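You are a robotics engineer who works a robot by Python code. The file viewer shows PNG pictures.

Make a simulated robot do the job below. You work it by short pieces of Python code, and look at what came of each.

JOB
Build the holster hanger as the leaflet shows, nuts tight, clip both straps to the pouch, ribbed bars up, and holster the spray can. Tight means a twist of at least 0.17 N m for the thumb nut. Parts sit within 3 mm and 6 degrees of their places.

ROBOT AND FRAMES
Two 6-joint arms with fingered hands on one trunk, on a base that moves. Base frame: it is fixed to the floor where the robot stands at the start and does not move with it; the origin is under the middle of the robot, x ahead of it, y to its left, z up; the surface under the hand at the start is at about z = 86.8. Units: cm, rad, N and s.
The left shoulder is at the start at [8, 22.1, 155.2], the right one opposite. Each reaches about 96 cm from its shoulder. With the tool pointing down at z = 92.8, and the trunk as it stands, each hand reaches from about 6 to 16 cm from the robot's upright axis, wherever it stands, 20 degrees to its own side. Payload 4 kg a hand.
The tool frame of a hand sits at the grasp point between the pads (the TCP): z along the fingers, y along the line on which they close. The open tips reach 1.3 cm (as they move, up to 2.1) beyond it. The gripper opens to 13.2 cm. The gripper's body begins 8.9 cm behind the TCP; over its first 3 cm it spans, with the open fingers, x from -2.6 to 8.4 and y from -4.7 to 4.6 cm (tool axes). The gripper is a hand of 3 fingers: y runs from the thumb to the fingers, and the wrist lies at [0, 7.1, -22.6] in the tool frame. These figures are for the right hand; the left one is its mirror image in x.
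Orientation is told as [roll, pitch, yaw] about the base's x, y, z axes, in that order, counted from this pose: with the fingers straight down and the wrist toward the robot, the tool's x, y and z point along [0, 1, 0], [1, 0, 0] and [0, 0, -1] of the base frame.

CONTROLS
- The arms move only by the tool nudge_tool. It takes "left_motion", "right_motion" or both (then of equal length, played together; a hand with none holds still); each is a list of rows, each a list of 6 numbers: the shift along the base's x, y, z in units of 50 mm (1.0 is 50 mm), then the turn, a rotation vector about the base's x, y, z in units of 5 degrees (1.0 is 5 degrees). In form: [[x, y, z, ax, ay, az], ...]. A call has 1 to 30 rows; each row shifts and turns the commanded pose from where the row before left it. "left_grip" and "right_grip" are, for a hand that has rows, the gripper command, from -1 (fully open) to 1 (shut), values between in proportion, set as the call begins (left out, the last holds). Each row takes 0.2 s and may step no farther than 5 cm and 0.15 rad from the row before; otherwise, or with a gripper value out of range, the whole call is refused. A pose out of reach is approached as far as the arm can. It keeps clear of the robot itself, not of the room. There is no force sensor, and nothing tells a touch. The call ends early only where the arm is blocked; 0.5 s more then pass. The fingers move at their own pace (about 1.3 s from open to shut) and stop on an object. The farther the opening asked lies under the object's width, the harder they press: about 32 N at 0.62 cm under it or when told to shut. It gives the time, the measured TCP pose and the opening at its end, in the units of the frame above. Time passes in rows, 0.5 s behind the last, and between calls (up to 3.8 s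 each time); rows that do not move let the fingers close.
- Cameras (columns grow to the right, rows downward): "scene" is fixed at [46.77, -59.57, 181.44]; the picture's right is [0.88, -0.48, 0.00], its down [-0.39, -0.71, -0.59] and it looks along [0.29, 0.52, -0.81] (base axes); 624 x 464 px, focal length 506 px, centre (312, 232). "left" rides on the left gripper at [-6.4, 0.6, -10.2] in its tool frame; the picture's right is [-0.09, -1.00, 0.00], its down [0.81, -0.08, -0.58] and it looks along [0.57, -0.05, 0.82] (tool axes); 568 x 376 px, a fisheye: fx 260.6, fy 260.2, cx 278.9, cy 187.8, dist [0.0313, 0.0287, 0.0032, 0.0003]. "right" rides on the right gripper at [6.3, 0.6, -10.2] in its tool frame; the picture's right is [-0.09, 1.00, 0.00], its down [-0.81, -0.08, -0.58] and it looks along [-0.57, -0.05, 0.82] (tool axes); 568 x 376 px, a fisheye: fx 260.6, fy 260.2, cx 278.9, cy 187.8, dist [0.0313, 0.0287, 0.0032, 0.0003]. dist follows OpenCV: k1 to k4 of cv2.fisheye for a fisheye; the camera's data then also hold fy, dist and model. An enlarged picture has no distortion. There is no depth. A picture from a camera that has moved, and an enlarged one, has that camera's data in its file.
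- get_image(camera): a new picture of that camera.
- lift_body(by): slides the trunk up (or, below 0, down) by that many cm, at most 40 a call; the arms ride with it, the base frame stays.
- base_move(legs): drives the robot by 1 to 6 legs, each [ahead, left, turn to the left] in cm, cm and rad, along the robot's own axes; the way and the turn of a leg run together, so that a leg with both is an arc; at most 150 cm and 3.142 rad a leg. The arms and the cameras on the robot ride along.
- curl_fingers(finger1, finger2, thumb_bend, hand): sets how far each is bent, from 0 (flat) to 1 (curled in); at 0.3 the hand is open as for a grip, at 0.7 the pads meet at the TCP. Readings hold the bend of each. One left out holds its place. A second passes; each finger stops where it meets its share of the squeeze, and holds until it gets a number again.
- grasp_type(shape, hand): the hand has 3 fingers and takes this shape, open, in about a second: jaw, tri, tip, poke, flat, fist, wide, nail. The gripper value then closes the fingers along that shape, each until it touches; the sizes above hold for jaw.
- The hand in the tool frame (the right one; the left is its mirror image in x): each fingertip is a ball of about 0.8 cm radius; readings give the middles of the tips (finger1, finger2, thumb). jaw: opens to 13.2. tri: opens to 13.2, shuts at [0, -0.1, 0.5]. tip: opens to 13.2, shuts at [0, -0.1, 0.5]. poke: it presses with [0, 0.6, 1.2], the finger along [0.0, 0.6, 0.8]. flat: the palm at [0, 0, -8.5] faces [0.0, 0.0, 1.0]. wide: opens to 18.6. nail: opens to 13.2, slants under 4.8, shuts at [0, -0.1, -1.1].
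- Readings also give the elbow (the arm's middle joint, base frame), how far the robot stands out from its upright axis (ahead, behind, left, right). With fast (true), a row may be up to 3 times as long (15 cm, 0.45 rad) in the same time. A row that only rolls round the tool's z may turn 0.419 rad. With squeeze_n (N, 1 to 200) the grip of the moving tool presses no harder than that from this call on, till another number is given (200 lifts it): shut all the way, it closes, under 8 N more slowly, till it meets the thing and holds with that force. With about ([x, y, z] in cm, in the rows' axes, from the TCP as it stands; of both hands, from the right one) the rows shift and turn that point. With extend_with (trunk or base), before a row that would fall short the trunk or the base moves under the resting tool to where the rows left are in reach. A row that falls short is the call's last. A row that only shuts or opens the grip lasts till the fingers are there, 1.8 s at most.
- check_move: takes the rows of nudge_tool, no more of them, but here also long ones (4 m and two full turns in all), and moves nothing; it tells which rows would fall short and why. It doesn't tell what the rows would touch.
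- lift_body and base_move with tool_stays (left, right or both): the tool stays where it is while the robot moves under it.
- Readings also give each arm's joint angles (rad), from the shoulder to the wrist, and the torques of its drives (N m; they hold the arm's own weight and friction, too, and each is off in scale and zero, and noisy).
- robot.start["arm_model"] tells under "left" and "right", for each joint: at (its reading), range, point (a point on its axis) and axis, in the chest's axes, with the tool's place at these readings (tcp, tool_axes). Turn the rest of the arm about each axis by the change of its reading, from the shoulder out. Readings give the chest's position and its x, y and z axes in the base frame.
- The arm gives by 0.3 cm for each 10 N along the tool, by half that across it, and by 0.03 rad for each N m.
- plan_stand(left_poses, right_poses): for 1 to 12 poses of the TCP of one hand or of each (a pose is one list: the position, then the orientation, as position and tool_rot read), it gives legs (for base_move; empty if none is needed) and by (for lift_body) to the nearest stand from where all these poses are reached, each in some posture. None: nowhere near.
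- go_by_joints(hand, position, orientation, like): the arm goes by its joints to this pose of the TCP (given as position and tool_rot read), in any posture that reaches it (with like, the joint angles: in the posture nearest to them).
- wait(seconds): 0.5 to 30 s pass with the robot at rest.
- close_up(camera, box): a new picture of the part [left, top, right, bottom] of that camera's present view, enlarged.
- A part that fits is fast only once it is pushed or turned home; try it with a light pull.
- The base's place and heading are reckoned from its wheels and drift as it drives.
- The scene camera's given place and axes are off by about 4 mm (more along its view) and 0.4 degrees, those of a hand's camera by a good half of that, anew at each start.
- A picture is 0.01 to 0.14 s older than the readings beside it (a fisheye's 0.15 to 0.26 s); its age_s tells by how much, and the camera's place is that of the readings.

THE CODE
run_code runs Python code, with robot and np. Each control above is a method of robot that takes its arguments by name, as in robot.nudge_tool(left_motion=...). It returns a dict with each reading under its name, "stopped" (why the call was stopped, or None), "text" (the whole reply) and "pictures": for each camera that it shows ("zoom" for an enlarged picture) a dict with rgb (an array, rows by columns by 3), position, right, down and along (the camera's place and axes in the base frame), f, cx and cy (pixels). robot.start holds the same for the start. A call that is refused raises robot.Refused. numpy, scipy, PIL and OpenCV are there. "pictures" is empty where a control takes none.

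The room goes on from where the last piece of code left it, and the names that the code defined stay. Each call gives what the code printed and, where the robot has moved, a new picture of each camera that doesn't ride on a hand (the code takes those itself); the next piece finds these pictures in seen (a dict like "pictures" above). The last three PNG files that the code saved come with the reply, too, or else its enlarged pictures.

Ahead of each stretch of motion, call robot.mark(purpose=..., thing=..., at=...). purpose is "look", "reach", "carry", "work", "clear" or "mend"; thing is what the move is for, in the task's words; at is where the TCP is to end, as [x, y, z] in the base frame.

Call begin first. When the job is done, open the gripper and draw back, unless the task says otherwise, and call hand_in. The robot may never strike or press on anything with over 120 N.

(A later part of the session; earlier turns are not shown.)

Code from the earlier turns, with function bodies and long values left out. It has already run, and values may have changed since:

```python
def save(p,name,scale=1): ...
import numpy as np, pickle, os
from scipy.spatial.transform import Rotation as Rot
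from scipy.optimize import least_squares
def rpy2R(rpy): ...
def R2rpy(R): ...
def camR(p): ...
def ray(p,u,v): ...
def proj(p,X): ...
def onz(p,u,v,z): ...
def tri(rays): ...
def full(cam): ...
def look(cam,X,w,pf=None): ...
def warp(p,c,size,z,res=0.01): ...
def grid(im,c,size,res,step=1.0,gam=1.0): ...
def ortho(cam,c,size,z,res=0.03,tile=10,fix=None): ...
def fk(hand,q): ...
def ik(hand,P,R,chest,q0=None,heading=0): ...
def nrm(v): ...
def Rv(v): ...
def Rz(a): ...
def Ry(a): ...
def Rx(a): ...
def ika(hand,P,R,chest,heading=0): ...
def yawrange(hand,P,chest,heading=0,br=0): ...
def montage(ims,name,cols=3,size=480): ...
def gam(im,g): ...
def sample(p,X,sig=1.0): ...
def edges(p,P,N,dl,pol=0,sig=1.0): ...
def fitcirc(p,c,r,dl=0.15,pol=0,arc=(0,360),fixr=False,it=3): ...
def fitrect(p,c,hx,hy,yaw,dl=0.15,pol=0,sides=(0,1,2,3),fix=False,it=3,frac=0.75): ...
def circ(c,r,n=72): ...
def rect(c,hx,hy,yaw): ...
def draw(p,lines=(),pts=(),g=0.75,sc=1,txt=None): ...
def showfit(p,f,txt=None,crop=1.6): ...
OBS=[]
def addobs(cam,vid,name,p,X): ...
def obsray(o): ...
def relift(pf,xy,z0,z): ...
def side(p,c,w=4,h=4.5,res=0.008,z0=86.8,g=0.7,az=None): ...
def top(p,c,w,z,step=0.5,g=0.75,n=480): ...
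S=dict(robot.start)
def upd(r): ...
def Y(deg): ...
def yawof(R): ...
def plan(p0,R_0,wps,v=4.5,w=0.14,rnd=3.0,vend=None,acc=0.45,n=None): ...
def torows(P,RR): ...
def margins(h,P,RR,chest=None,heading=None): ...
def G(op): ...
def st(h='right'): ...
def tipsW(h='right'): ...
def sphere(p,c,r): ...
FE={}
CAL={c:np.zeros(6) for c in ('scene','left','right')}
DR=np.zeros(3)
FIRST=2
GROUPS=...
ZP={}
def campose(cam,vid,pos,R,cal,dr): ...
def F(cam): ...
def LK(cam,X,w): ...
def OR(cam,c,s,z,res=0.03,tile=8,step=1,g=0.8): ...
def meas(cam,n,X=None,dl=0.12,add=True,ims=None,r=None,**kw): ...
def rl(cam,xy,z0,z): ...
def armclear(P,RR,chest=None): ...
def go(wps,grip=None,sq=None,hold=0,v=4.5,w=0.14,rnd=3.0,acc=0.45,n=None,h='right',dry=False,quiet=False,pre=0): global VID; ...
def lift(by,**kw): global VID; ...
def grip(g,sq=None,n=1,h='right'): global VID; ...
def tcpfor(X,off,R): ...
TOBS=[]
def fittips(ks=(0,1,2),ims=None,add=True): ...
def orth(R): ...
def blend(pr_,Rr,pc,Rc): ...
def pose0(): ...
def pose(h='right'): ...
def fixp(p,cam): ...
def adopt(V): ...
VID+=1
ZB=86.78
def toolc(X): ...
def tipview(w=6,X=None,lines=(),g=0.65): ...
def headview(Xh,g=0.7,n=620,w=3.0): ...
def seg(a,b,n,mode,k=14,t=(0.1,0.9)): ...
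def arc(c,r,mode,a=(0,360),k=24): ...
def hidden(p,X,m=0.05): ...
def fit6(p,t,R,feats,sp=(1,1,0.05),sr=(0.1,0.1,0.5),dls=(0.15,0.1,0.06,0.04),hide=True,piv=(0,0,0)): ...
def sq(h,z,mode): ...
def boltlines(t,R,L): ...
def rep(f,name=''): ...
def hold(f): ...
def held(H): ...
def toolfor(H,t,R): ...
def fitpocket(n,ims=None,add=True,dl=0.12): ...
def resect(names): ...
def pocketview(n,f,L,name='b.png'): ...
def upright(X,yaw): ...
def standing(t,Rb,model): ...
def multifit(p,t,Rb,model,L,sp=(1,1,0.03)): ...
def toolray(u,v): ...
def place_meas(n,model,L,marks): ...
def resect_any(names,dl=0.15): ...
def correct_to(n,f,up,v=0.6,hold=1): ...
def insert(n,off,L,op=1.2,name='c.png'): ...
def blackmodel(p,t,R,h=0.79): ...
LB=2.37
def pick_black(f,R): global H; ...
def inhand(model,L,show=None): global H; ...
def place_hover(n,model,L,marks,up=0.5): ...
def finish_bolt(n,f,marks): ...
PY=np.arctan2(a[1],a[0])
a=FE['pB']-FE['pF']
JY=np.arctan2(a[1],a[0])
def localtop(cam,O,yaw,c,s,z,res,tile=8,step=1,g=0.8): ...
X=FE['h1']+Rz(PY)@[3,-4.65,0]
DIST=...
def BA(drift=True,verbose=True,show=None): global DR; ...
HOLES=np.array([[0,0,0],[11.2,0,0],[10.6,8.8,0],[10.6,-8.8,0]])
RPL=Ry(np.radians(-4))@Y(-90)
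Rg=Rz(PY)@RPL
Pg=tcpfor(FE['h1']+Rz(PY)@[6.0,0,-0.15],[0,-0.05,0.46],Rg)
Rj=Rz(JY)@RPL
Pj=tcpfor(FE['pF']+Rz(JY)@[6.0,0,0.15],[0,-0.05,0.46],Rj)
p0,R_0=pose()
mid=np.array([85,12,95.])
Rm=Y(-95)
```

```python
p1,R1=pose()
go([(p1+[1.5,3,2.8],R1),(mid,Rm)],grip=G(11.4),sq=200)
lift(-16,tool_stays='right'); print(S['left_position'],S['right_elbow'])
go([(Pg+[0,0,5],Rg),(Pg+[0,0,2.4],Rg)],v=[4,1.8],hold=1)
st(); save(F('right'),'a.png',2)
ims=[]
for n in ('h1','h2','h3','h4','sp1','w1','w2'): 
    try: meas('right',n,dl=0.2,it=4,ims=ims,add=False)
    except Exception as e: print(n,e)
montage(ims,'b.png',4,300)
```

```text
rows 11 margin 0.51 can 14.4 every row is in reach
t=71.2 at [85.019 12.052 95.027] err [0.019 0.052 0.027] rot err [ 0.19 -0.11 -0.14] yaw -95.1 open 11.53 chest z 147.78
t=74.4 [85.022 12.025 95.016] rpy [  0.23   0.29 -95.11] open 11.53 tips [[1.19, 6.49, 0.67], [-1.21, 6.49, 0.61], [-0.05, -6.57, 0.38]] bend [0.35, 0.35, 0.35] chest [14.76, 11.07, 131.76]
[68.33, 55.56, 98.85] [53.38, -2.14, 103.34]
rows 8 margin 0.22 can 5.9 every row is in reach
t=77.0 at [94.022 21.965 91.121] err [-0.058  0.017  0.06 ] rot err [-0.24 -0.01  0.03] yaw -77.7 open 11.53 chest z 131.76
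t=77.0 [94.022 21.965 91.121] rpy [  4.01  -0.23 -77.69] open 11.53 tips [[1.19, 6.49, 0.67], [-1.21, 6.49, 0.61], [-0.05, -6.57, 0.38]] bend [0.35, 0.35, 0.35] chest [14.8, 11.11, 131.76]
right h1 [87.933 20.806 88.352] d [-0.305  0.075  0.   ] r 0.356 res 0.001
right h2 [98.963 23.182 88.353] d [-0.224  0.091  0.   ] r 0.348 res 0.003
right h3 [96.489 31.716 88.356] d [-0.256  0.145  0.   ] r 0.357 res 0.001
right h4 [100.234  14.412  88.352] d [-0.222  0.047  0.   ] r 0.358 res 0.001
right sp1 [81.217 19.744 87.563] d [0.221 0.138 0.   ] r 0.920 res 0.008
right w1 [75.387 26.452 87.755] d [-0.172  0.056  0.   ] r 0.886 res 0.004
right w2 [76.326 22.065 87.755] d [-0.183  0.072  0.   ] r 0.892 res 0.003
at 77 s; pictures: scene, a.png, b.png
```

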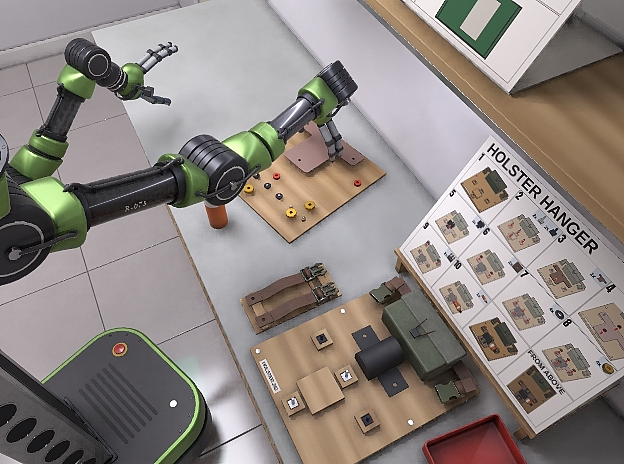

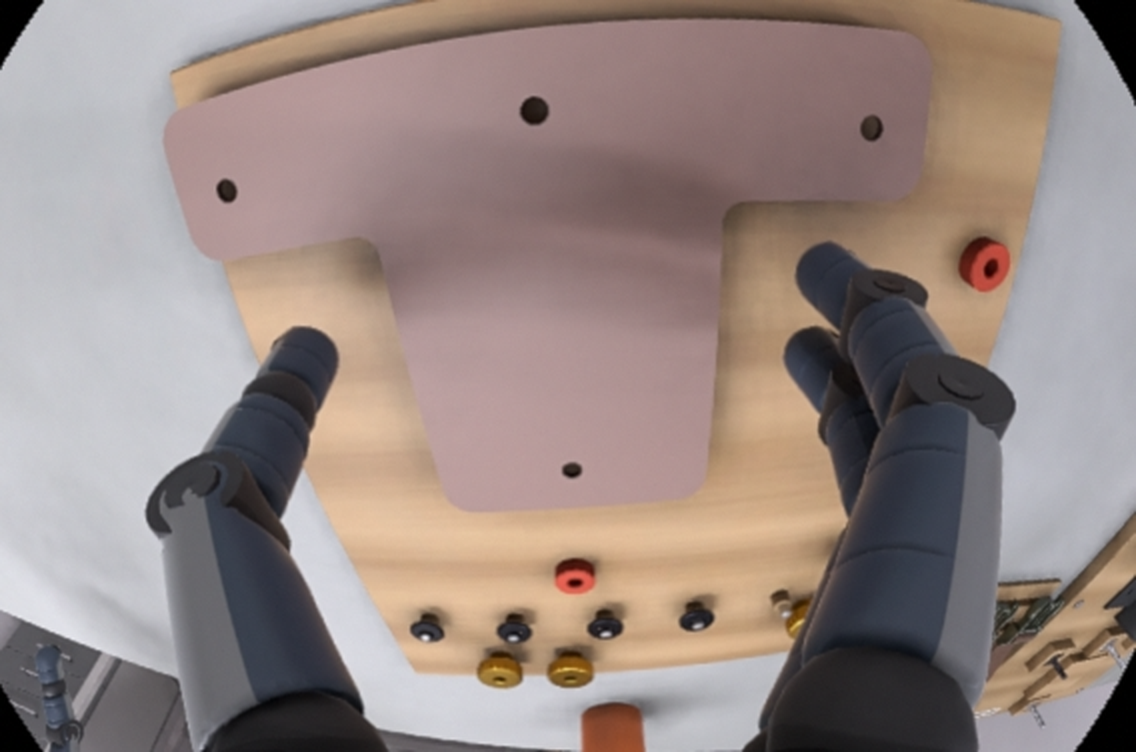

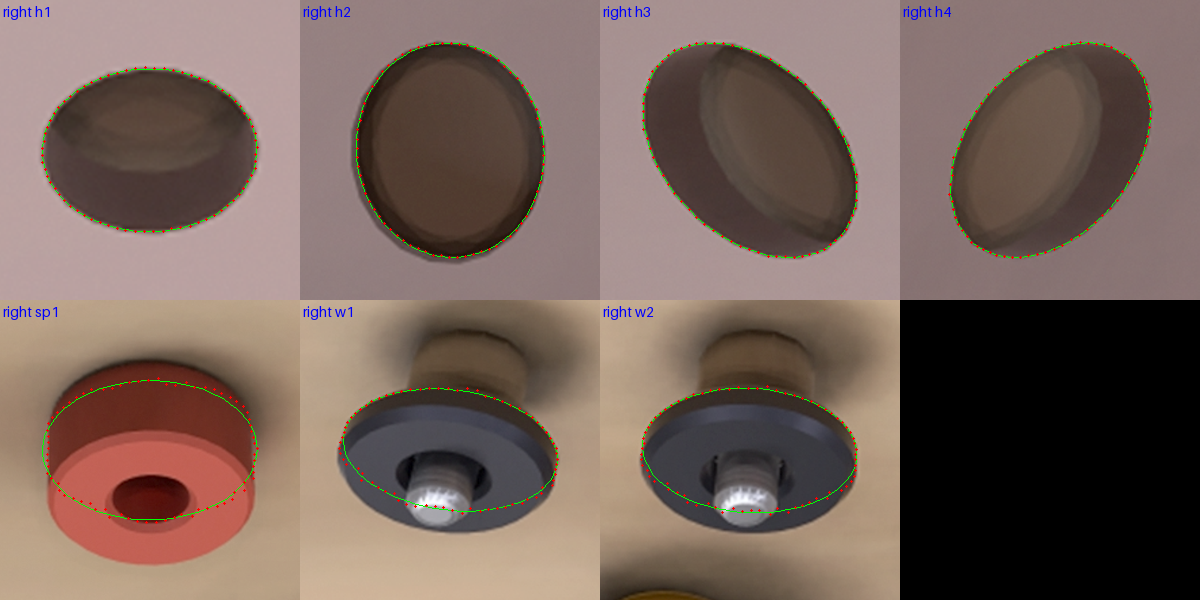

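```python
def fitrings(t,Rb,C,r,pol=1,sp=(1,1,0.3),sr=(0.05,0.05,0.05),ims=None,dl=0.2,arcs=None):
    """pose of a part from its round holes: each hole is fitted alone, then the part to the sight lines"""
    rs=[]
    for k,c in enumerate(C):
        X=t+Rb@c; p=LK('right',X,2.6)
        if p is None or hidden(p,np.array([X]),0.1)[0]: continue
        g=fit6(p,X,Rb,[arc([0,0,0],r,pol,k=48)],sp=(1,1,1e-3),sr=(1e-4,1e-4,1e-4),dls=(dl,dl/2,0.06,0.04))
        if g['res']<0.012: rs.append((c,p['position'],nrm(g['t']-p['position'])))
        else: print('hole',k,'res',g['res'])
        if ims is not None: ims.append(draw(p,[circ([0,0,0],r)@Rb.T+g['t']],[g['E']],txt='%d %.3f'%(k,g['res'])))
    m=np.mean(C,0)
    def T(x): R_=Rv(x[3:])@Rb; return t+x[:3]+Rb@m-R_@m,R_
    def f(x): t_,R_=T(x); return np.r_[np.concatenate([np.cross(t_+R_@c-o,d)/0.01 for c,o,d in rs]),x[:3]/sp,x[3:]/sr]
    s=least_squares(f,np.zeros(6)); t_,R_=T(s.x); sd=np.sqrt(np.diag(np.linalg.inv(s.jac.T@s.jac)))
    return dict(t=t_,R=R_,sd=sd,res=np.abs(s.fun[:-6]).max()*0.01,n=len(rs))
f=fitrings(FE['h1']+[-0.27,0.08,0],Rz(PY),HOLES,0.352); rep(f); print(hold(f)[0])
Pg=tcpfor(f['t']+f['R']@[6.0,0,-0.15],[0,-0.05,0.55],f['R']@RPL); print(Pg-pose()[0])
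go([(Pg,f['R']@RPL)],v=1.2,hold=1)
f=fitrings(f['t'],f['R'],HOLES,0.352); rep(f); p0,R_0=pose(); print('tips in the plate frame',(tipsW()-f['t'])@f['R'])
tz=((tipsW()-f['t'])@f['R'])[:,2]
assert abs(tz.mean()+0.13)<0.15
H=hold(f); grip(1,sq=18)
t,Rb=held(H); ims=[]; f=fitrings(t,Rb,HOLES,0.352,ims=ims); rep(f); H=hold(f); print(H[0],(tipsW()-f['t'])@f['R'])
save(F('right'),'a.png',2); montage(ims,'b.png',4,300)
```

```text
[88.013 20.816 88.442] tilt [0.1 0.1] yaw 12.2 sd [0.006 0.007 0.011] [0.1 0.1 0. ] res 0.005 n 4
[-6.287 -0.165  2.249]
[-0.171  0.061 -2.288]
rows 5 margin 0.49 can 8.6 every row is in reach
t=78.3 at [93.894 22.032 88.745] err [ 0.042  0.006 -0.088] rot err [ 0.09 -0.21  0.09] yaw -77.7 open 11.53 chest z 131.76
hole 0 res 0.012915365421439168
 [88.108 20.815 88.376] tilt [0.  0.7] yaw 12.2 sd [0.006 0.01  0.116] [0.6 2.6 0. ] res 0.001 n 3
tips in the plate frame [[ 7.159 -6.521 -0.123]
 [ 4.762 -6.524 -0.266]
 [ 5.879  6.538  0.055]]
t=80.2 [93.887 22.007 88.714] rpy [  4.24   0.11 -77.69] open 8.7 tips [[1.23, 5.2, 0.48], [-1.14, 5.23, 0.52], [-0.07, -5.17, 0.43]] bend [0.43, 0.43, 0.45] chest [14.8, 11.11, 131.76]
 [88.124 20.721 88.418] tilt [0.2 0.1] yaw 12.2 sd [0.006 0.007 0.009] [0.1 0.1 0. ] res 0.004 n 4
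[-5.91   0.032 -0.135] [[ 7.172 -5.159 -0.079]
 [ 4.812 -5.192 -0.292]
 [ 5.859  5.209 -0.145]]
at 80 s; pictures: scene, a.png, b.png
```

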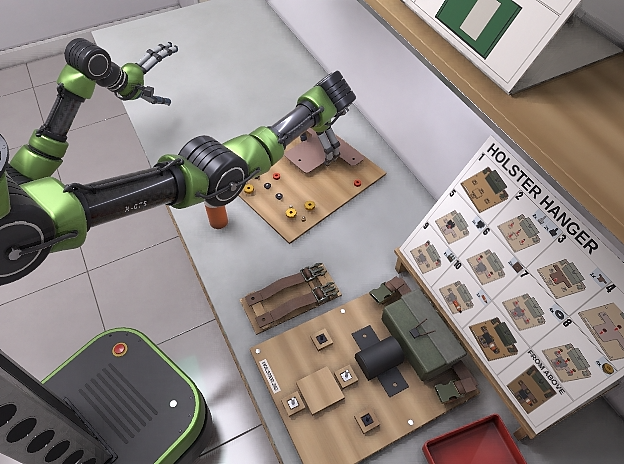

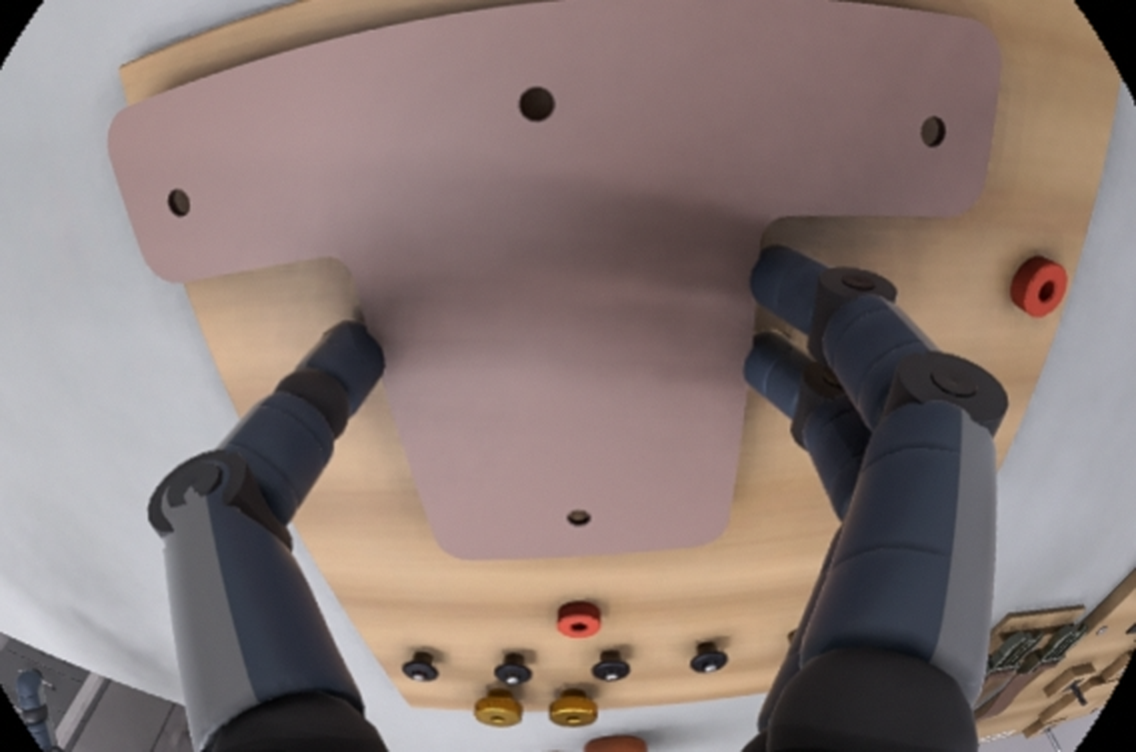

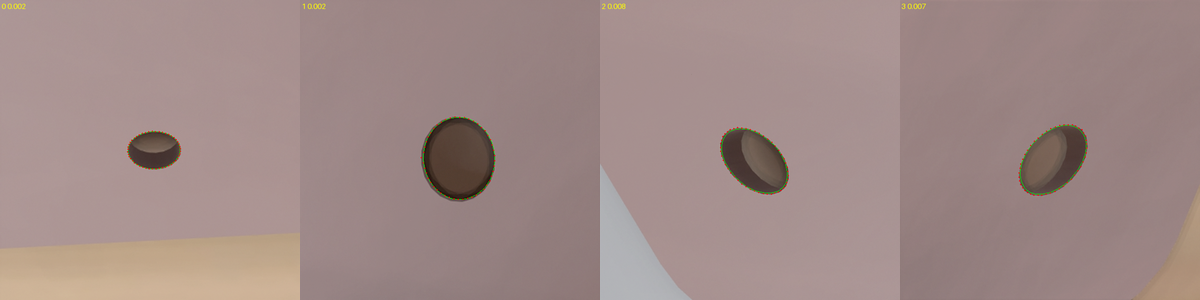

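```python
ZK=FE['pF'][2]; ims=[]; BT={}
for n,L in (('pF',3.13),('pB',3.13),('pL',LB),('pR',LB)):
    t=FE[n]+[0,0,-0.55]; p=LK('scene',t+[0,0,1.3],5)
    m=(sq(0.75,0.49,-1) if L>3 else sq(0.785,0.46,1))+[arc([0,0,L],0.199,-1)]
    g=fit6(p,t,Rz(JY),m,sp=(0.1,0.1,0.03),sr=(1e-3,1e-3,0.05),dls=(0.08,0.05,0.04),hide=False); rep(g,n); print('  off',g['t']-t); BT[n]=g['t']+[0,0,L]
    ims.append(draw(p,boltlines(g['t'],g['R'],L),[g['E']],g=0.6))
montage(ims,'a.png',2,624)
print(np.array([(BT[n]-FE['pF'])@Rz(JY) for n in BT]))
```

```text
pF [ 57.583 -32.578  87.687] tilt [0. 0.] yaw -3.8 sd [0.007 0.012 0.03 ] [0.1 0.1 0.8] res 0.006 n 80
  off [-0.003 -0.002 -0.   ]
pB [ 68.8   -33.087  87.688] tilt [0. 0.] yaw -1.9 sd [0.009 0.011 0.03 ] [0.1 0.1 0.8] res 0.008 n 80
  off [ 0.032 -0.03   0.001]
pL [ 68.564 -24.234  87.685] tilt [-0. -0.] yaw -8.7 sd [0.011 0.015 0.03 ] [0.1 0.1 0.9] res 0.009 n 80
  off [0.008 0.004 0.002]
pR [ 67.821 -41.855  87.691] tilt [-0. -0.] yaw 1.0 sd [0.01  0.009 0.03 ] [0.1 0.1 0.9] res 0.007 n 80
  off [ 0.033 -0.031  0.002]
[[-0.003 -0.002  2.58 ]
 [11.226 -0.037  2.58 ]
 [10.616  8.798  1.817]
 [10.618 -8.838  1.823]]
at 80 s; pictures: a.png
```

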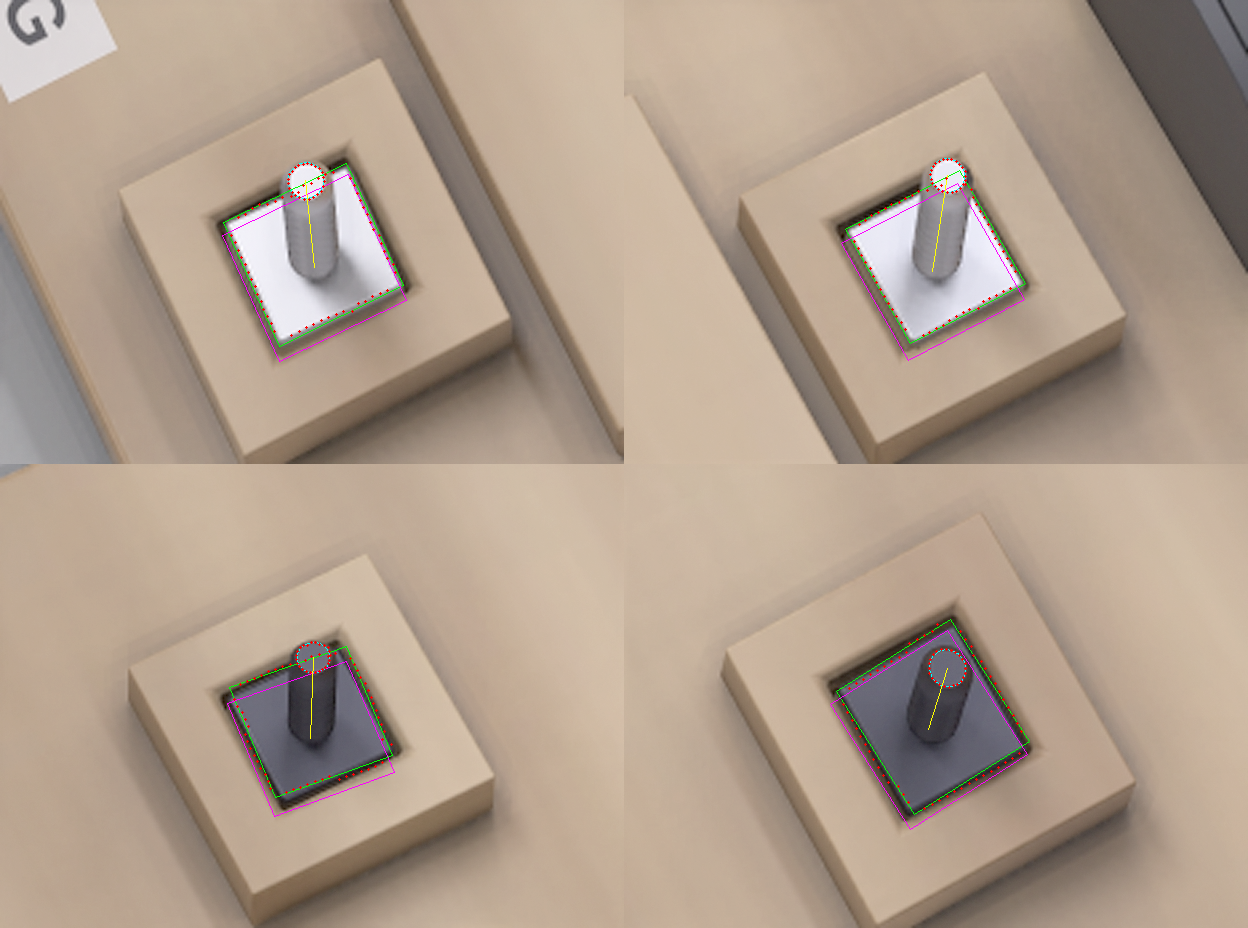

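```python
a=FE['pB']-FE['pF']; JY=np.arctan2(a[1],a[0])
TP=np.mean([BT[n]-Rz(JY)@h for n,h in zip(('pF','pB','pL','pR'),HOLES)],0); TP[2]=ZK+0.3; print(TP)
robot.mark(purpose='carry',thing='plate',at=toolfor(H,TP,Rz(JY))[0].round(1).tolist())
p0,R_0=pose(); mid=np.array([83,4,95.]); Rm=Rz(np.radians(-18))@R_0
print([ika('right',mid,Rm,np.array([14.8,11.1,cz]),0.344)[0][1] for cz in (131.8,140,150,158)])
go([(p0+[-0.3,0,3.5],R_0),(p0+[-3,-3,6.3],R_0),(mid,Rm)],v=[1.5,3,4],rnd=1.5)
t,Rb=held(H); f=fitrings(t,Rb,HOLES,0.352); rep(f); print(hold(f)[0],H[0]); H=hold(f)
assert abs(f['R'][2,2])>0.99
lift(26,tool_stays='right')
Pt,Rt=toolfor(H,TP+[0,0,3.3],Rz(JY))
go([(Pt+[0,0,2.8],Rt),(Pt,Rt)],v=[4,1.2],rnd=2,hold=1)
t,Rb=held(H); f=fitrings(t,Rb,HOLES,0.352); rep(f); print(hold(f)[0],H[0]); H=hold(f)
save(F('right'),'a.png',2)
```

```text
[ 57.6   -32.59   88.538]
[np.float64(0.13164305638224771), np.float64(0.2886284549354252), np.float64(0.5001768149616539), np.float64(0.69103051941385)]
rows 10 margin 0.13 can 5.9 every row is in reach
t=83.6 at [83.081  3.999 95.049] err [ 0.081 -0.001  0.049] rot err [0.15 0.48 0.19] yaw -95.5 open 8.7 chest z 131.76
 [77.205  4.509 94.841] tilt [0.6 0.9] yaw -5.5 sd [0.006 0.007 0.009] [0.1 0.1 0. ] res 0.001 n 4
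[-5.899  0.059 -0.172] [-5.91   0.032 -0.135]
t=88.1 [82.998  4.137 94.92 ] rpy [  4.07   0.17 -95.57] open 8.7 tips [[1.22, 5.31, 0.62], [-1.14, 5.23, 0.52], [-0.07, -5.17, 0.43]] bend [0.43, 0.43, 0.45] chest [14.72, 11.09, 157.38]
rows 16 margin 0.06 can 15.3 every row is in reach
t=91.7 at [ 63.42  -32.935  92.239] err [-0.07  -0.153  0.098] rot err [-0.11  0.19 -0.32] yaw -92.8 open 8.7 chest z 157.45
 [ 57.538 -32.713  91.984] tilt [-0.1  0.5] yaw -2.8 sd [0.006 0.007 0.009] [0.1 0.1 0. ] res 0.001 n 4
[-5.888  0.062 -0.2  ] [-5.899  0.059 -0.172]
at 92 s; pictures: scene, a.png
```

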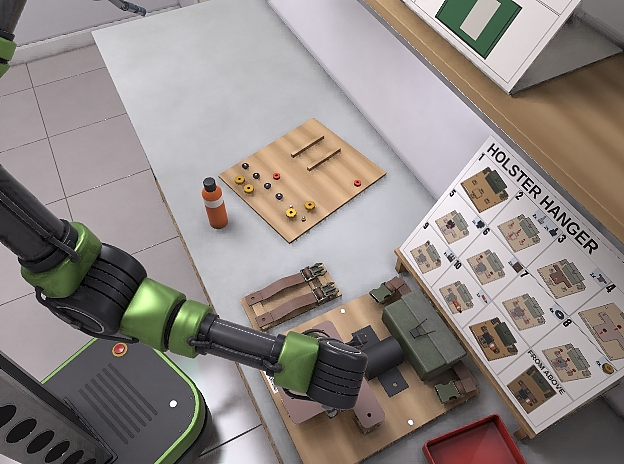

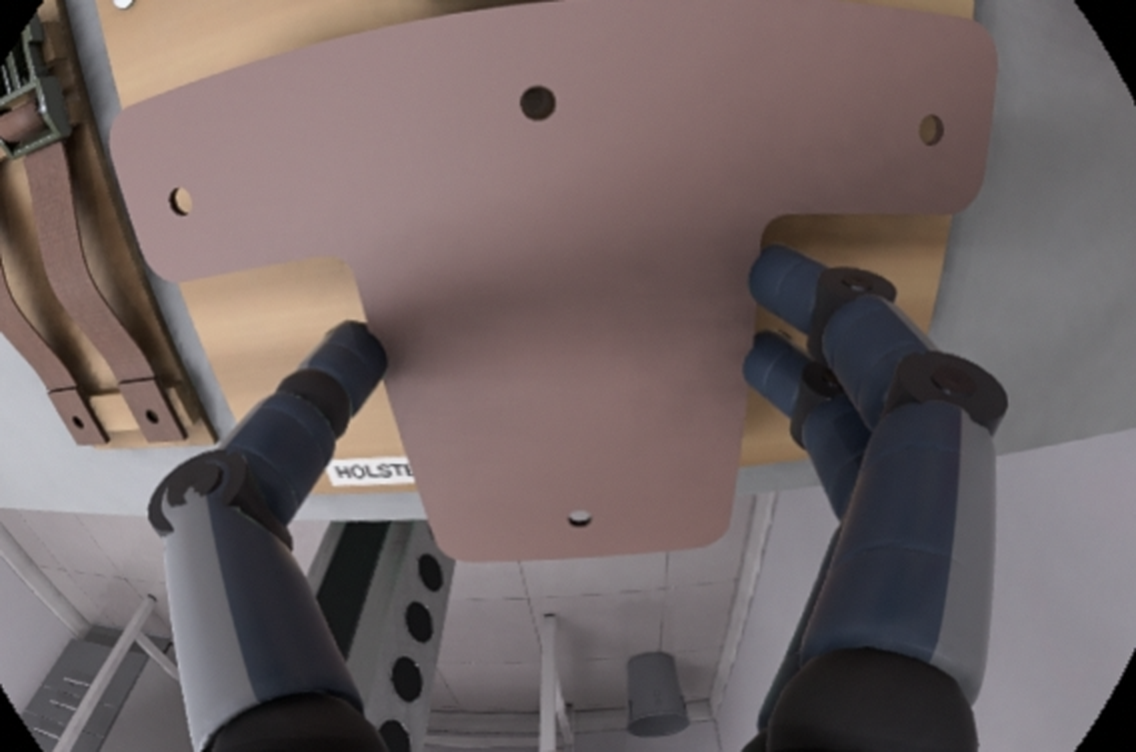

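```python
def platecheck(name='a.png'):
    t,Rb=held(H); f=fitrings(t,Rb,HOLES,0.352); t,Rb=f['t'],f['R']; ims=[]; out={}
    for k,n in enumerate(('pF','pB','pL','pR')):
        X=t+Rb@HOLES[k]; p=LK('scene',X,4); g=fitcirc(p,X,0.35,dl=0.2,pol=0,it=4)
        print(n,'hand says',X-BT[n],'scene says',(g['c']-BT[n])[:2],'r %.3f res %.3f'%(g['r'],g['res'])); out[n]=g
        ims.append(draw(p,[circ(X,0.35),circ(g['c'],g['r']),circ(BT[n],0.2)],g=0.6,sc=1).crop([162,82,462,382]))
    for k,n in enumerate(('pF','pB','pL','pR')):
        X=t+Rb@HOLES[k]; p=LK('right',X,1.6); ims.append(draw(p,[circ(X,0.35),circ(BT[n],0.2)],g=0.45))
    montage(ims,name,4,360); return f,out
f,out=platecheck()
```

```text
pF hand says [-0.044 -0.135  1.164] scene says [ 0.027 -0.068] r 0.421 res 0.013
pB hand says [-0.075 -0.17   1.067] scene says [-0.123 -0.209] r 0.285 res 0.006
pL hand says [-0.01  -0.204  1.818] scene says [ 0.003 -0.213] r 0.352 res 0.004
pR hand says [-0.122 -0.163  1.845] scene says [-0.119 -0.156] r 0.349 res 0.003
at 92 s; pictures: a.png
```

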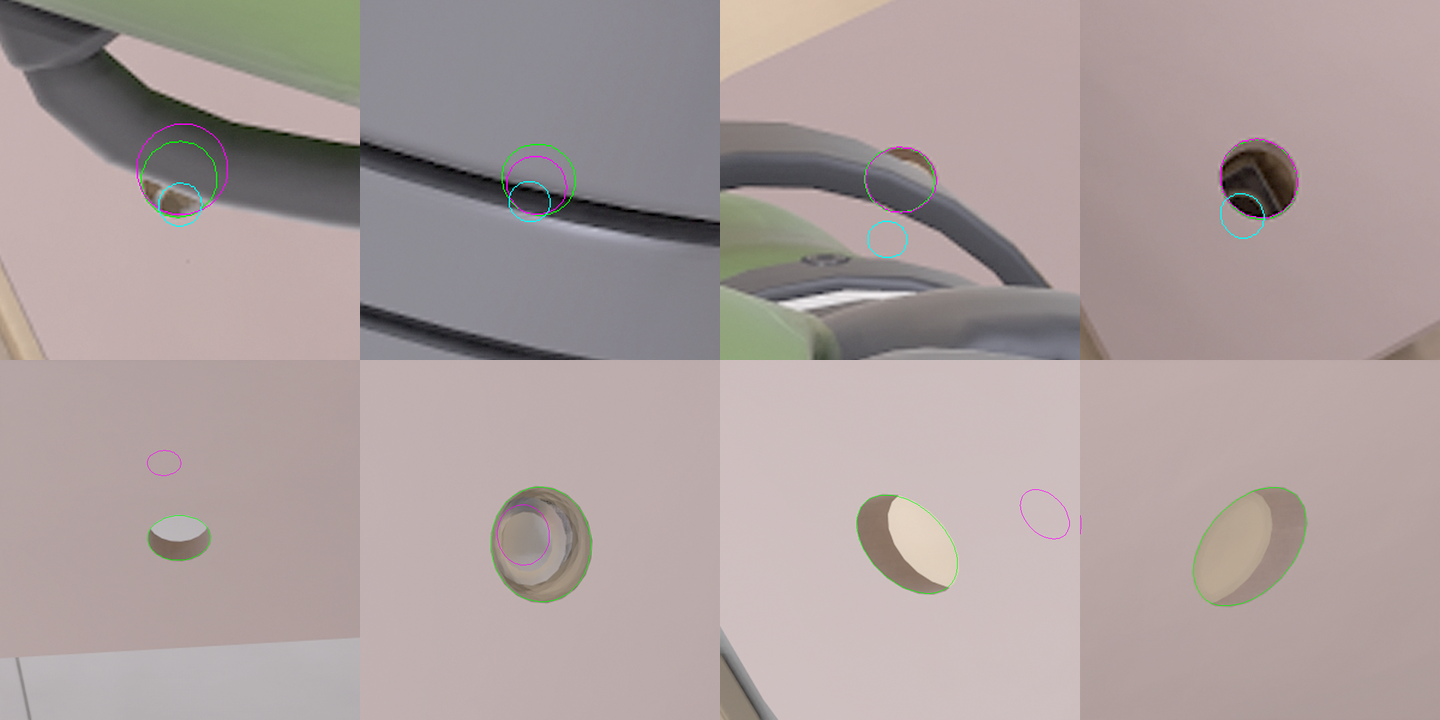

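```python
H=hold(f); Pt,Rt=toolfor(H,TP+[0,-0.02,2.75],Rz(JY)); go([(Pt,Rt)],v=0.4,hold=1)
f,out=platecheck()
```

```text
rows 5 margin 0.12 can 34.2 every row is in reach
t=93.0 at [ 63.628 -32.76   91.51 ] err [ 0.148  0.04  -0.086] rot err [ 0.19 -0.06  0.14] yaw -92.3 open 8.7 chest z 157.45
pF hand says [ 0.165 -0.007  0.378] scene says [ 0.182 -0.002] r 0.402 res 0.012
pB hand says [0.138 0.049 0.387] scene says [ 0.042 -0.041] r 0.519 res 0.017
pL hand says [0.131 0.013 1.179] scene says [0.121 0.066] r 0.274 res 0.012
pR hand says [0.162 0.048 1.113] scene says [0.079 0.063] r 0.350 res 0.003
at 93 s; pictures: scene, a.png
```

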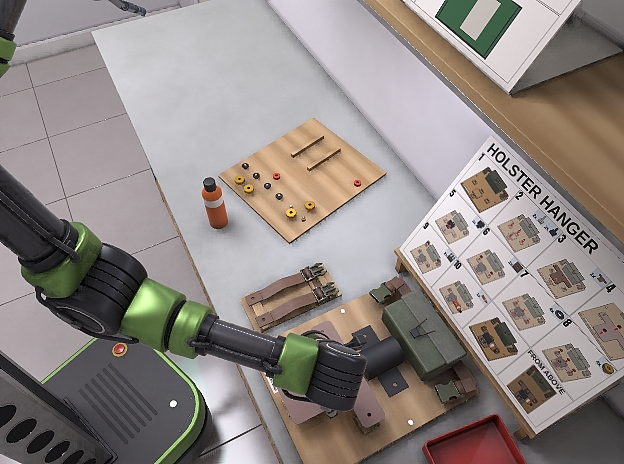

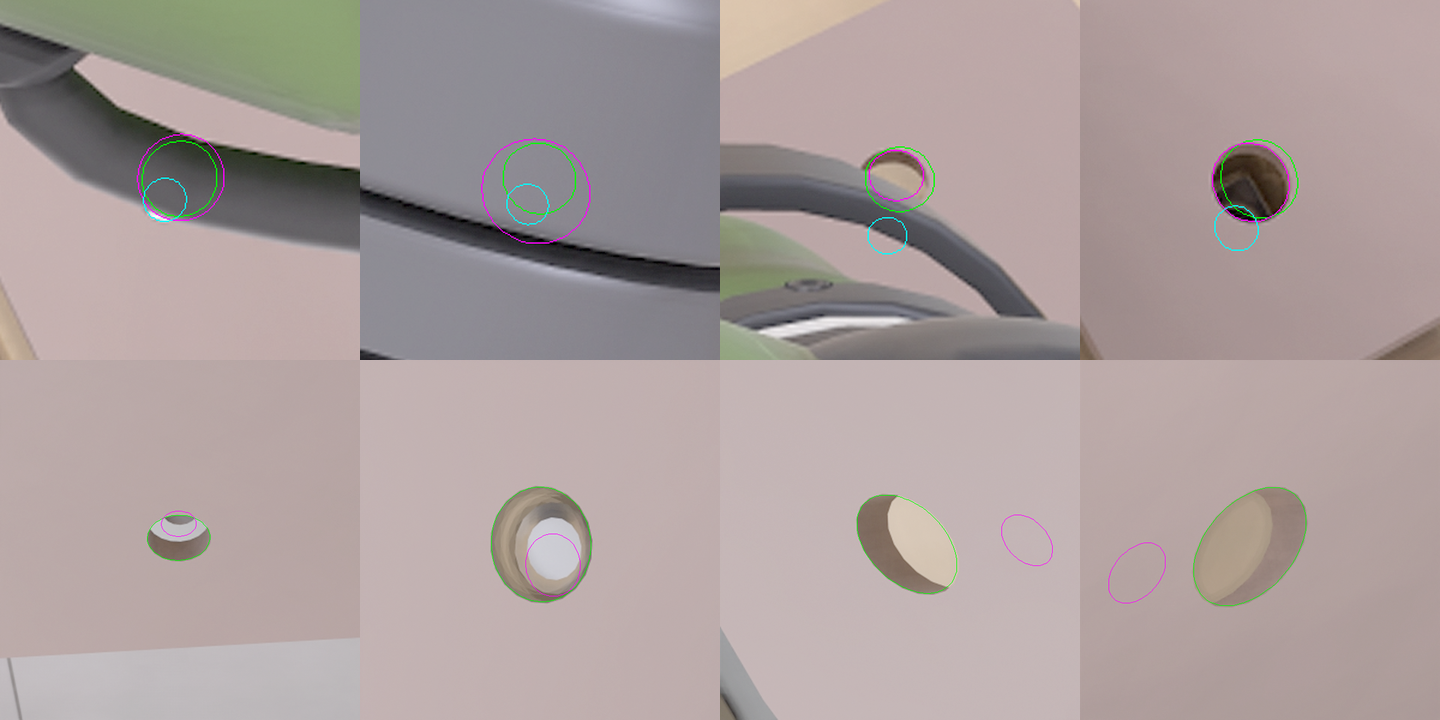

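```python
H=hold(f); p0,R_0=pose()
go([(p0+[-0.04,-0.04,-0.2],R_0),(p0+[-0.04,-0.04,-1.55],R_0)],v=0.35,rnd=0.05,hold=0)
t,Rb=held(H); ims=[]; f=fitrings(t,Rb,HOLES,0.352,ims=ims,dl=0.08); rep(f); print(hold(f)[0],H[0]); montage(ims,'a.png',4,360)
p=LK('scene',BT['pR'],4); draw(p,[circ(BT['pR'],0.2)]).save('b.png')
```

```text
rows 7 margin 0.14 can 34.2 every row is in reach
t=94.7 at [ 63.509 -32.834  90.132] err [-0.079 -0.034  0.172] rot err [0.01 0.02 0.01] yaw -92.3 open 8.7 chest z 157.45
 [ 57.629 -32.66   89.818] tilt [ 0.2 -0. ] yaw -2.3 sd [0.006 0.007 0.009] [0.1 0.1 0. ] res 0.003 n 4
[-5.887  0.062 -0.195] [-5.887  0.062 -0.197]
at 95 s; pictures: scene, a.png, b.png
```

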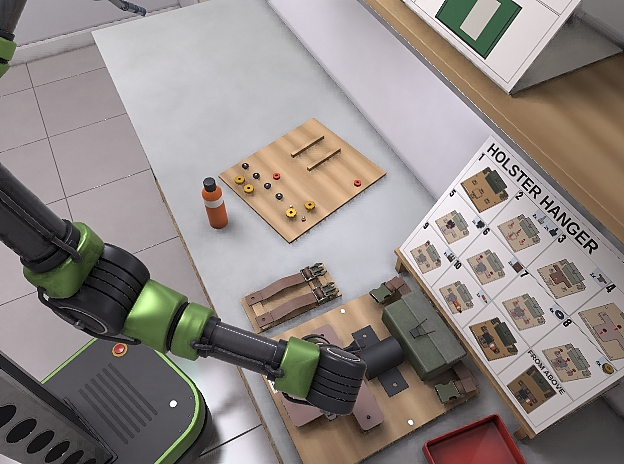

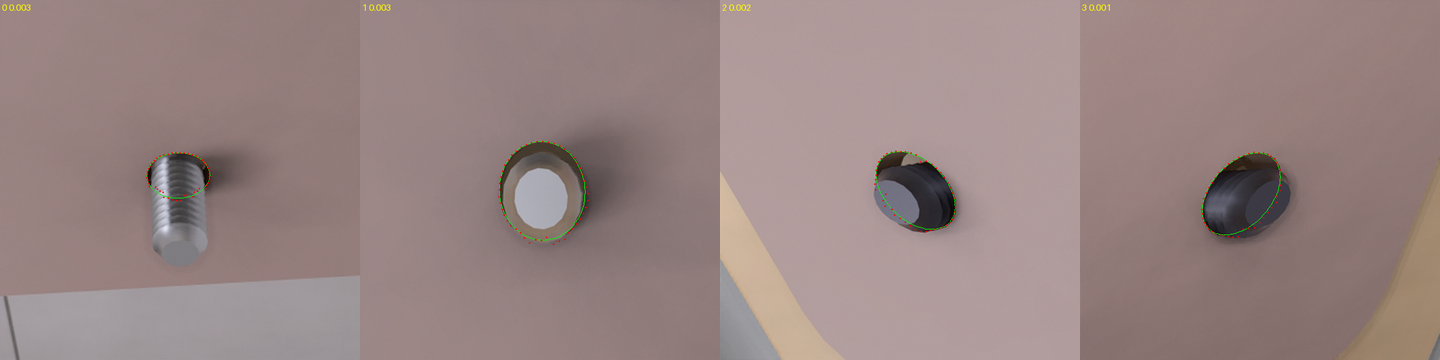

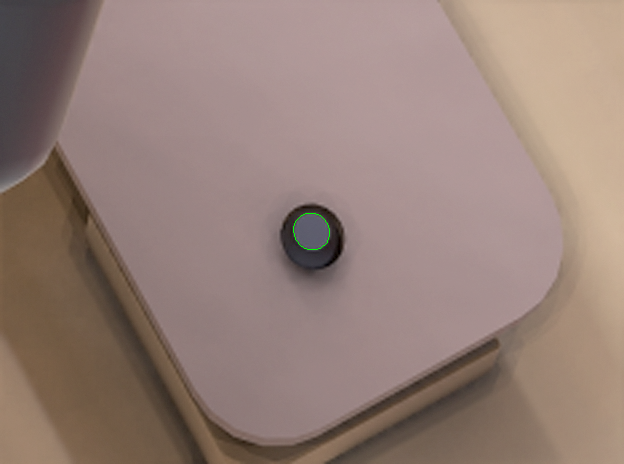

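```python
p0,R_0=pose(); go([(p0+[0,0.02,-1.08],R_0)],v=0.5)
robot.mark(purpose='clear',thing='plate',at=(pose()[0]+[0,0,4]).round(1).tolist())
grip(G(10.6),sq=200)
f=fitrings(TP,Rz(JY),HOLES,0.352,dl=0.12); rep(f)
save(F('right'),'a.png',2)
```

```text
rows 4 margin 0.17 can 34.4 every row is in reach
t=95.9 at [ 63.565 -32.646  88.955] err [ 0.056  0.168 -0.098] rot err [-0.   -0.03 -0.03] yaw -92.3 open 8.7 chest z 157.45
t=97.1 [ 63.537 -32.637  88.973] rpy [  4.98  -0.11 -92.3 ] open 10.65 tips [[1.25, 6.12, 0.6], [-1.19, 6.09, 0.5], [-0.01, -6.14, 0.4]] bend [0.38, 0.38, 0.38] chest [14.72, 10.95, 157.45]
 [ 57.653 -32.499  88.515] tilt [0.2 0. ] yaw -2.3 sd [0.006 0.007 0.009] [0.1 0.1 0. ] res 0.006 n 4
at 97 s; pictures: scene, a.png
```

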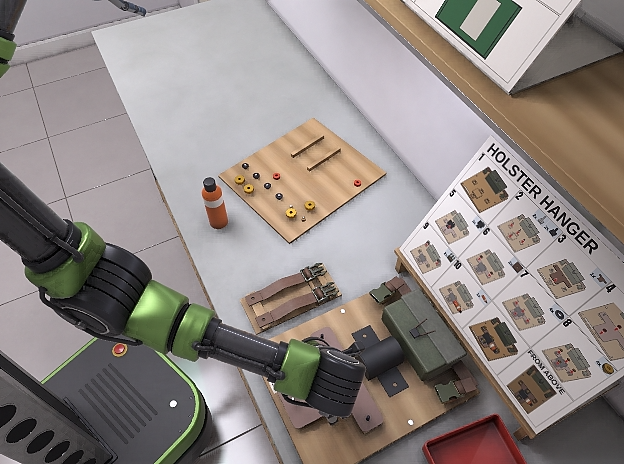

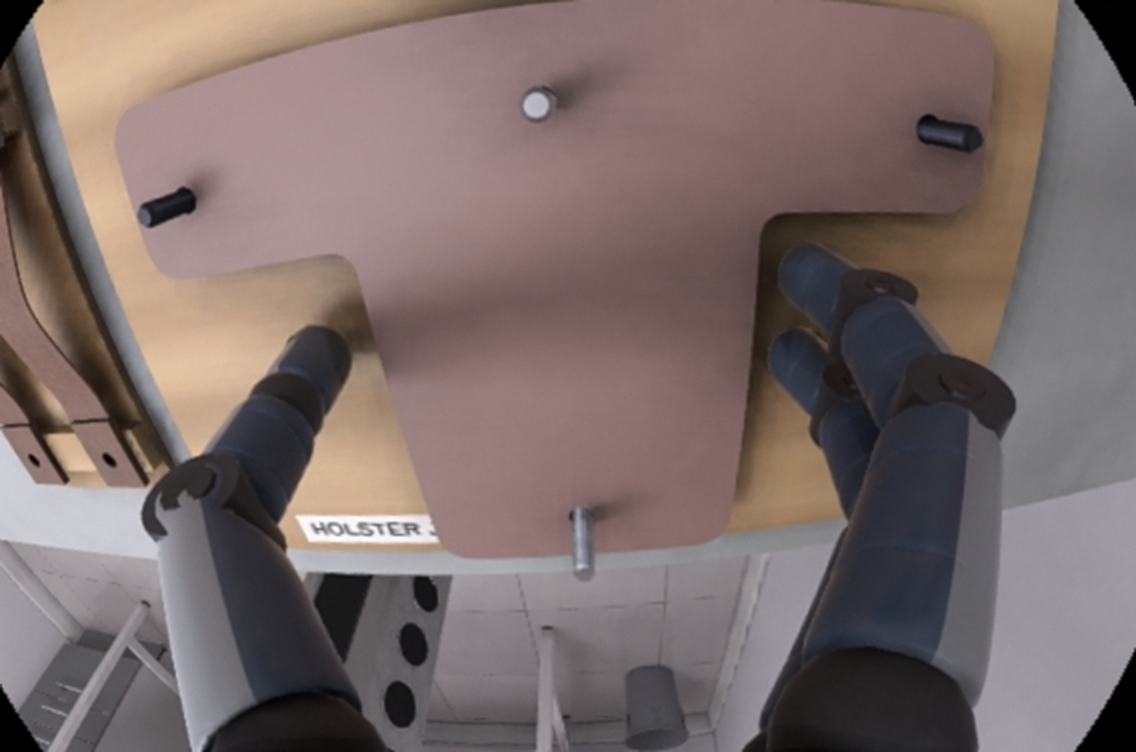

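```python
SPC=np.array([0,0.25,0.0]); R=Y(-95)
Pg=tcpfor([FE['sp1'][0],FE['sp1'][1],ZB+1.32],SPC,R)
print([np.round(o[1],2) for o in ika('right',[97.4,7.8,88.1],Y(-137),np.array([14.8,11.1,141.2]),0.344)],[np.round(o[1],2) for o in ika('right',[57.6,-32.6,94],Y(-135),np.array([14.6,11.0,141.2]),0.344)])
robot.mark(purpose='reach',thing='spacer',at=Pg.round(1).tolist())
p0,R_0=pose(); go([(p0+[0,0,4.6],R_0)],v=2.5,n=3)
p1,R1=pose(); go([(p1+[6,14,4.5],Y(-105)),(Pg+[0,0,16.2+3],R)],grip=G(2.3),rnd=8)
lift(-16.2)
ims=[]; g=meas('right','sp1',dl=0.25,it=4,ims=ims,add=False); print(toolc(g['c']))
for n in ('w1','w2','w3','w4','n1','n2'):
    try: meas('right',n,dl=0.15,it=4,ims=ims,add=False)
    except Exception as e: print(e)
montage(ims,'b.png',4,300); save(F('right'),'a.png',2)
```

```text
[np.float64(0.56), np.float64(0.2)] [np.float64(-0.0), np.float64(-0.0)]
rows 3 margin 0.08 can 34.1 every row is in reach
t=98.4 at [ 63.328 -32.711  93.61 ] err [-0.209 -0.074  0.037] rot err [-0.01  0.02  0.02] yaw -92.3 open 10.65 chest z 157.45
rows 15 margin 0.08 can 11.4 every row is in reach
t=102.0 at [ 81.228  19.818 107.356] err [ 0.211 -0.037  0.056] rot err [-0.1  -0.12 -0.1 ] yaw -95.1 open 2.47 chest z 157.43
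t=104.6 [81.269 19.788 91.134] rpy [  0.23   0.   -95.05] open 2.47 tips [[1.19, 1.92, 0.52], [-1.2, 1.88, 0.45], [0.06, -2.02, 0.39]] bend [0.64, 0.63, 0.62] chest [14.74, 11.08, 141.79]
right sp1 [80.928 19.6   87.563] d [-0.067 -0.007  0.   ] r 0.894 res 0.001
[-0.333  0.216  3.57 ]
right w1 [75.583 26.381 87.755] d [ 0.023 -0.016  0.   ] r 0.954 res 0.005
right w2 [76.468 21.987 87.755] d [-0.041 -0.006  0.   ] r 0.893 res 0.001
right w3 [77.458 17.684 87.755] d [0.001 0.094 0.   ] r 0.958 res 0.018
right w4 [78.331 13.089 87.755] d [-0.076 -0.1    0.   ] r 0.911 res 0.018
right n1 [72.203 22.495 88.336] d [-0.025 -0.014  0.   ] r 1.154 res 0.002
right n2 [72.988 18.691 88.335] d [0.092 0.015 0.   ] r 1.239 res 0.008
at 105 s; pictures: scene, b.png, a.png
```

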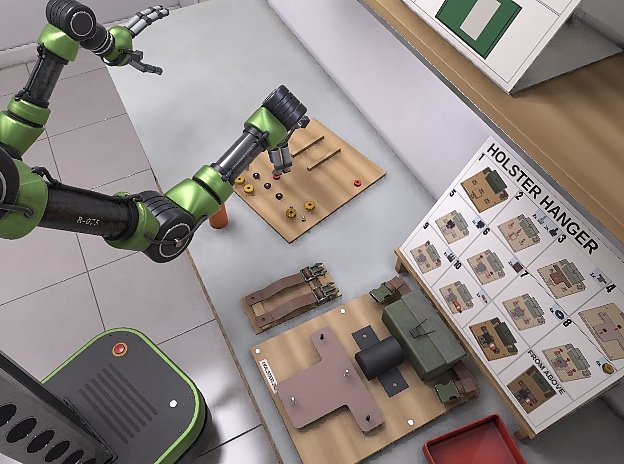

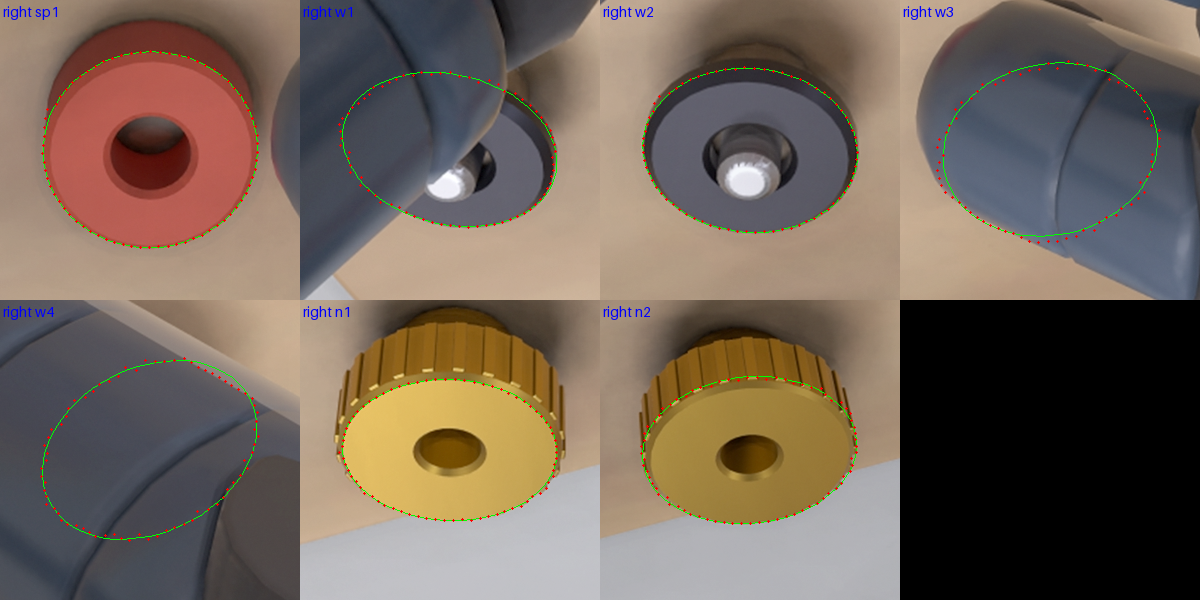

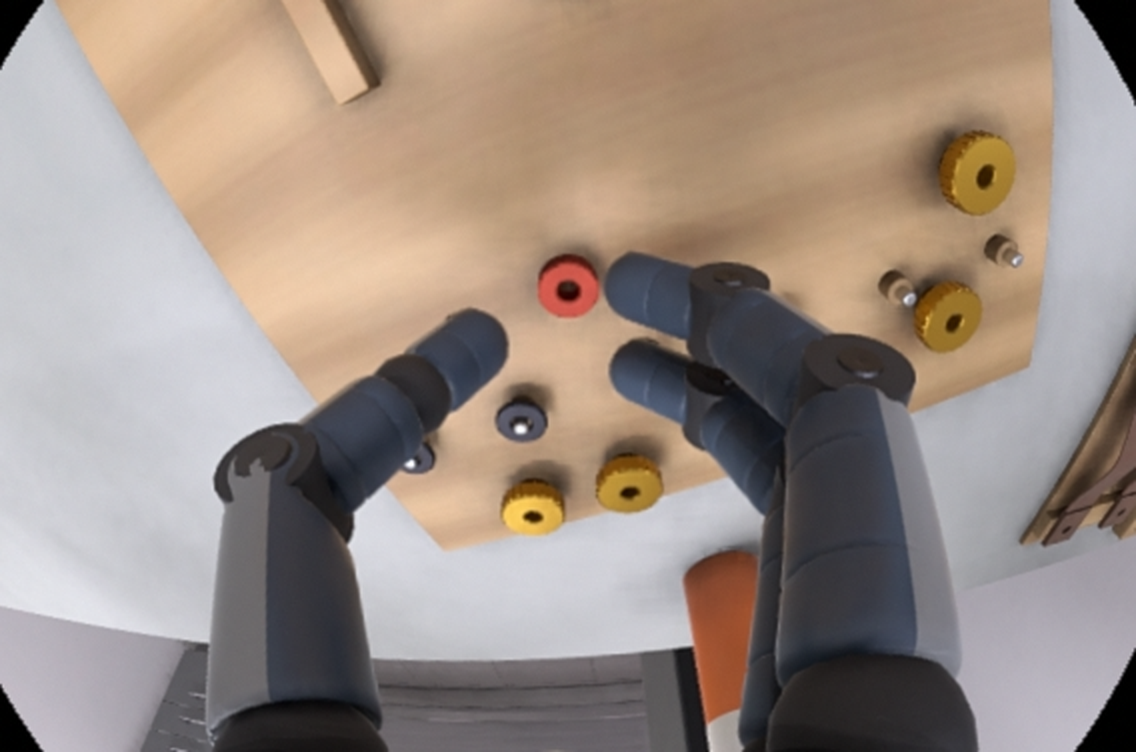

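```python
SPM=[arc([0,0,0],0.89,0,k=48)]
def ringfit(X,model,Rb=None,sp=(1,1,0.02),sr=(1e-3,1e-3,1e-4),dls=(0.2,0.1,0.06,0.04),w=3.0,name=None):
    Rb=np.eye(3) if Rb is None else Rb; p=LK('right',X,w); f=fit6(p,X,Rb,model,sp=sp,sr=sr,dls=dls); f['p']=p
    f['im']=draw(p,[np.r_[P,P[:1]]@f['R'].T+f['t'] for P,N,m in model],[f['E']],g=0.65)
    if name: f['im'].save(name)
    return f
Pg=tcpfor([g['c'][0],g['c'][1],ZB+1.30],SPC,R)
go([(Pg+[0,0,1.5],R),(Pg,R)],v=[1.5,0.9],rnd=0.5,hold=1); st()
a=ringfit(g['c'],SPM,sp=(1,1,0.2)); rep(a); print(toolc(a['t']))
```

```text
rows 6 margin 0.56 can 5.3 every row is in reach
t=106.0 at [80.925 19.797 88.277] err [-0.025 -0.051  0.197] rot err [-0.01 -0.09 -0.08] yaw -95.1 open 2.47 chest z 141.8
t=106.0 [80.925 19.797 88.277] rpy [  0.11   0.   -95.05] open 2.47 tips [[1.19, 1.92, 0.52], [-1.2, 1.88, 0.45], [0.06, -2.02, 0.39]] bend [0.64, 0.63, 0.62] chest [14.72, 11.07, 141.8]
 [80.984 19.573 87.639] tilt [0. 0.] yaw 0.0 sd [0.037 0.009 0.059] [0.1 0.1 0. ] res 0.001 n 48
[0.078 0.218 0.638]
at 106 s; pictures: scene, 677_zoom.png
```

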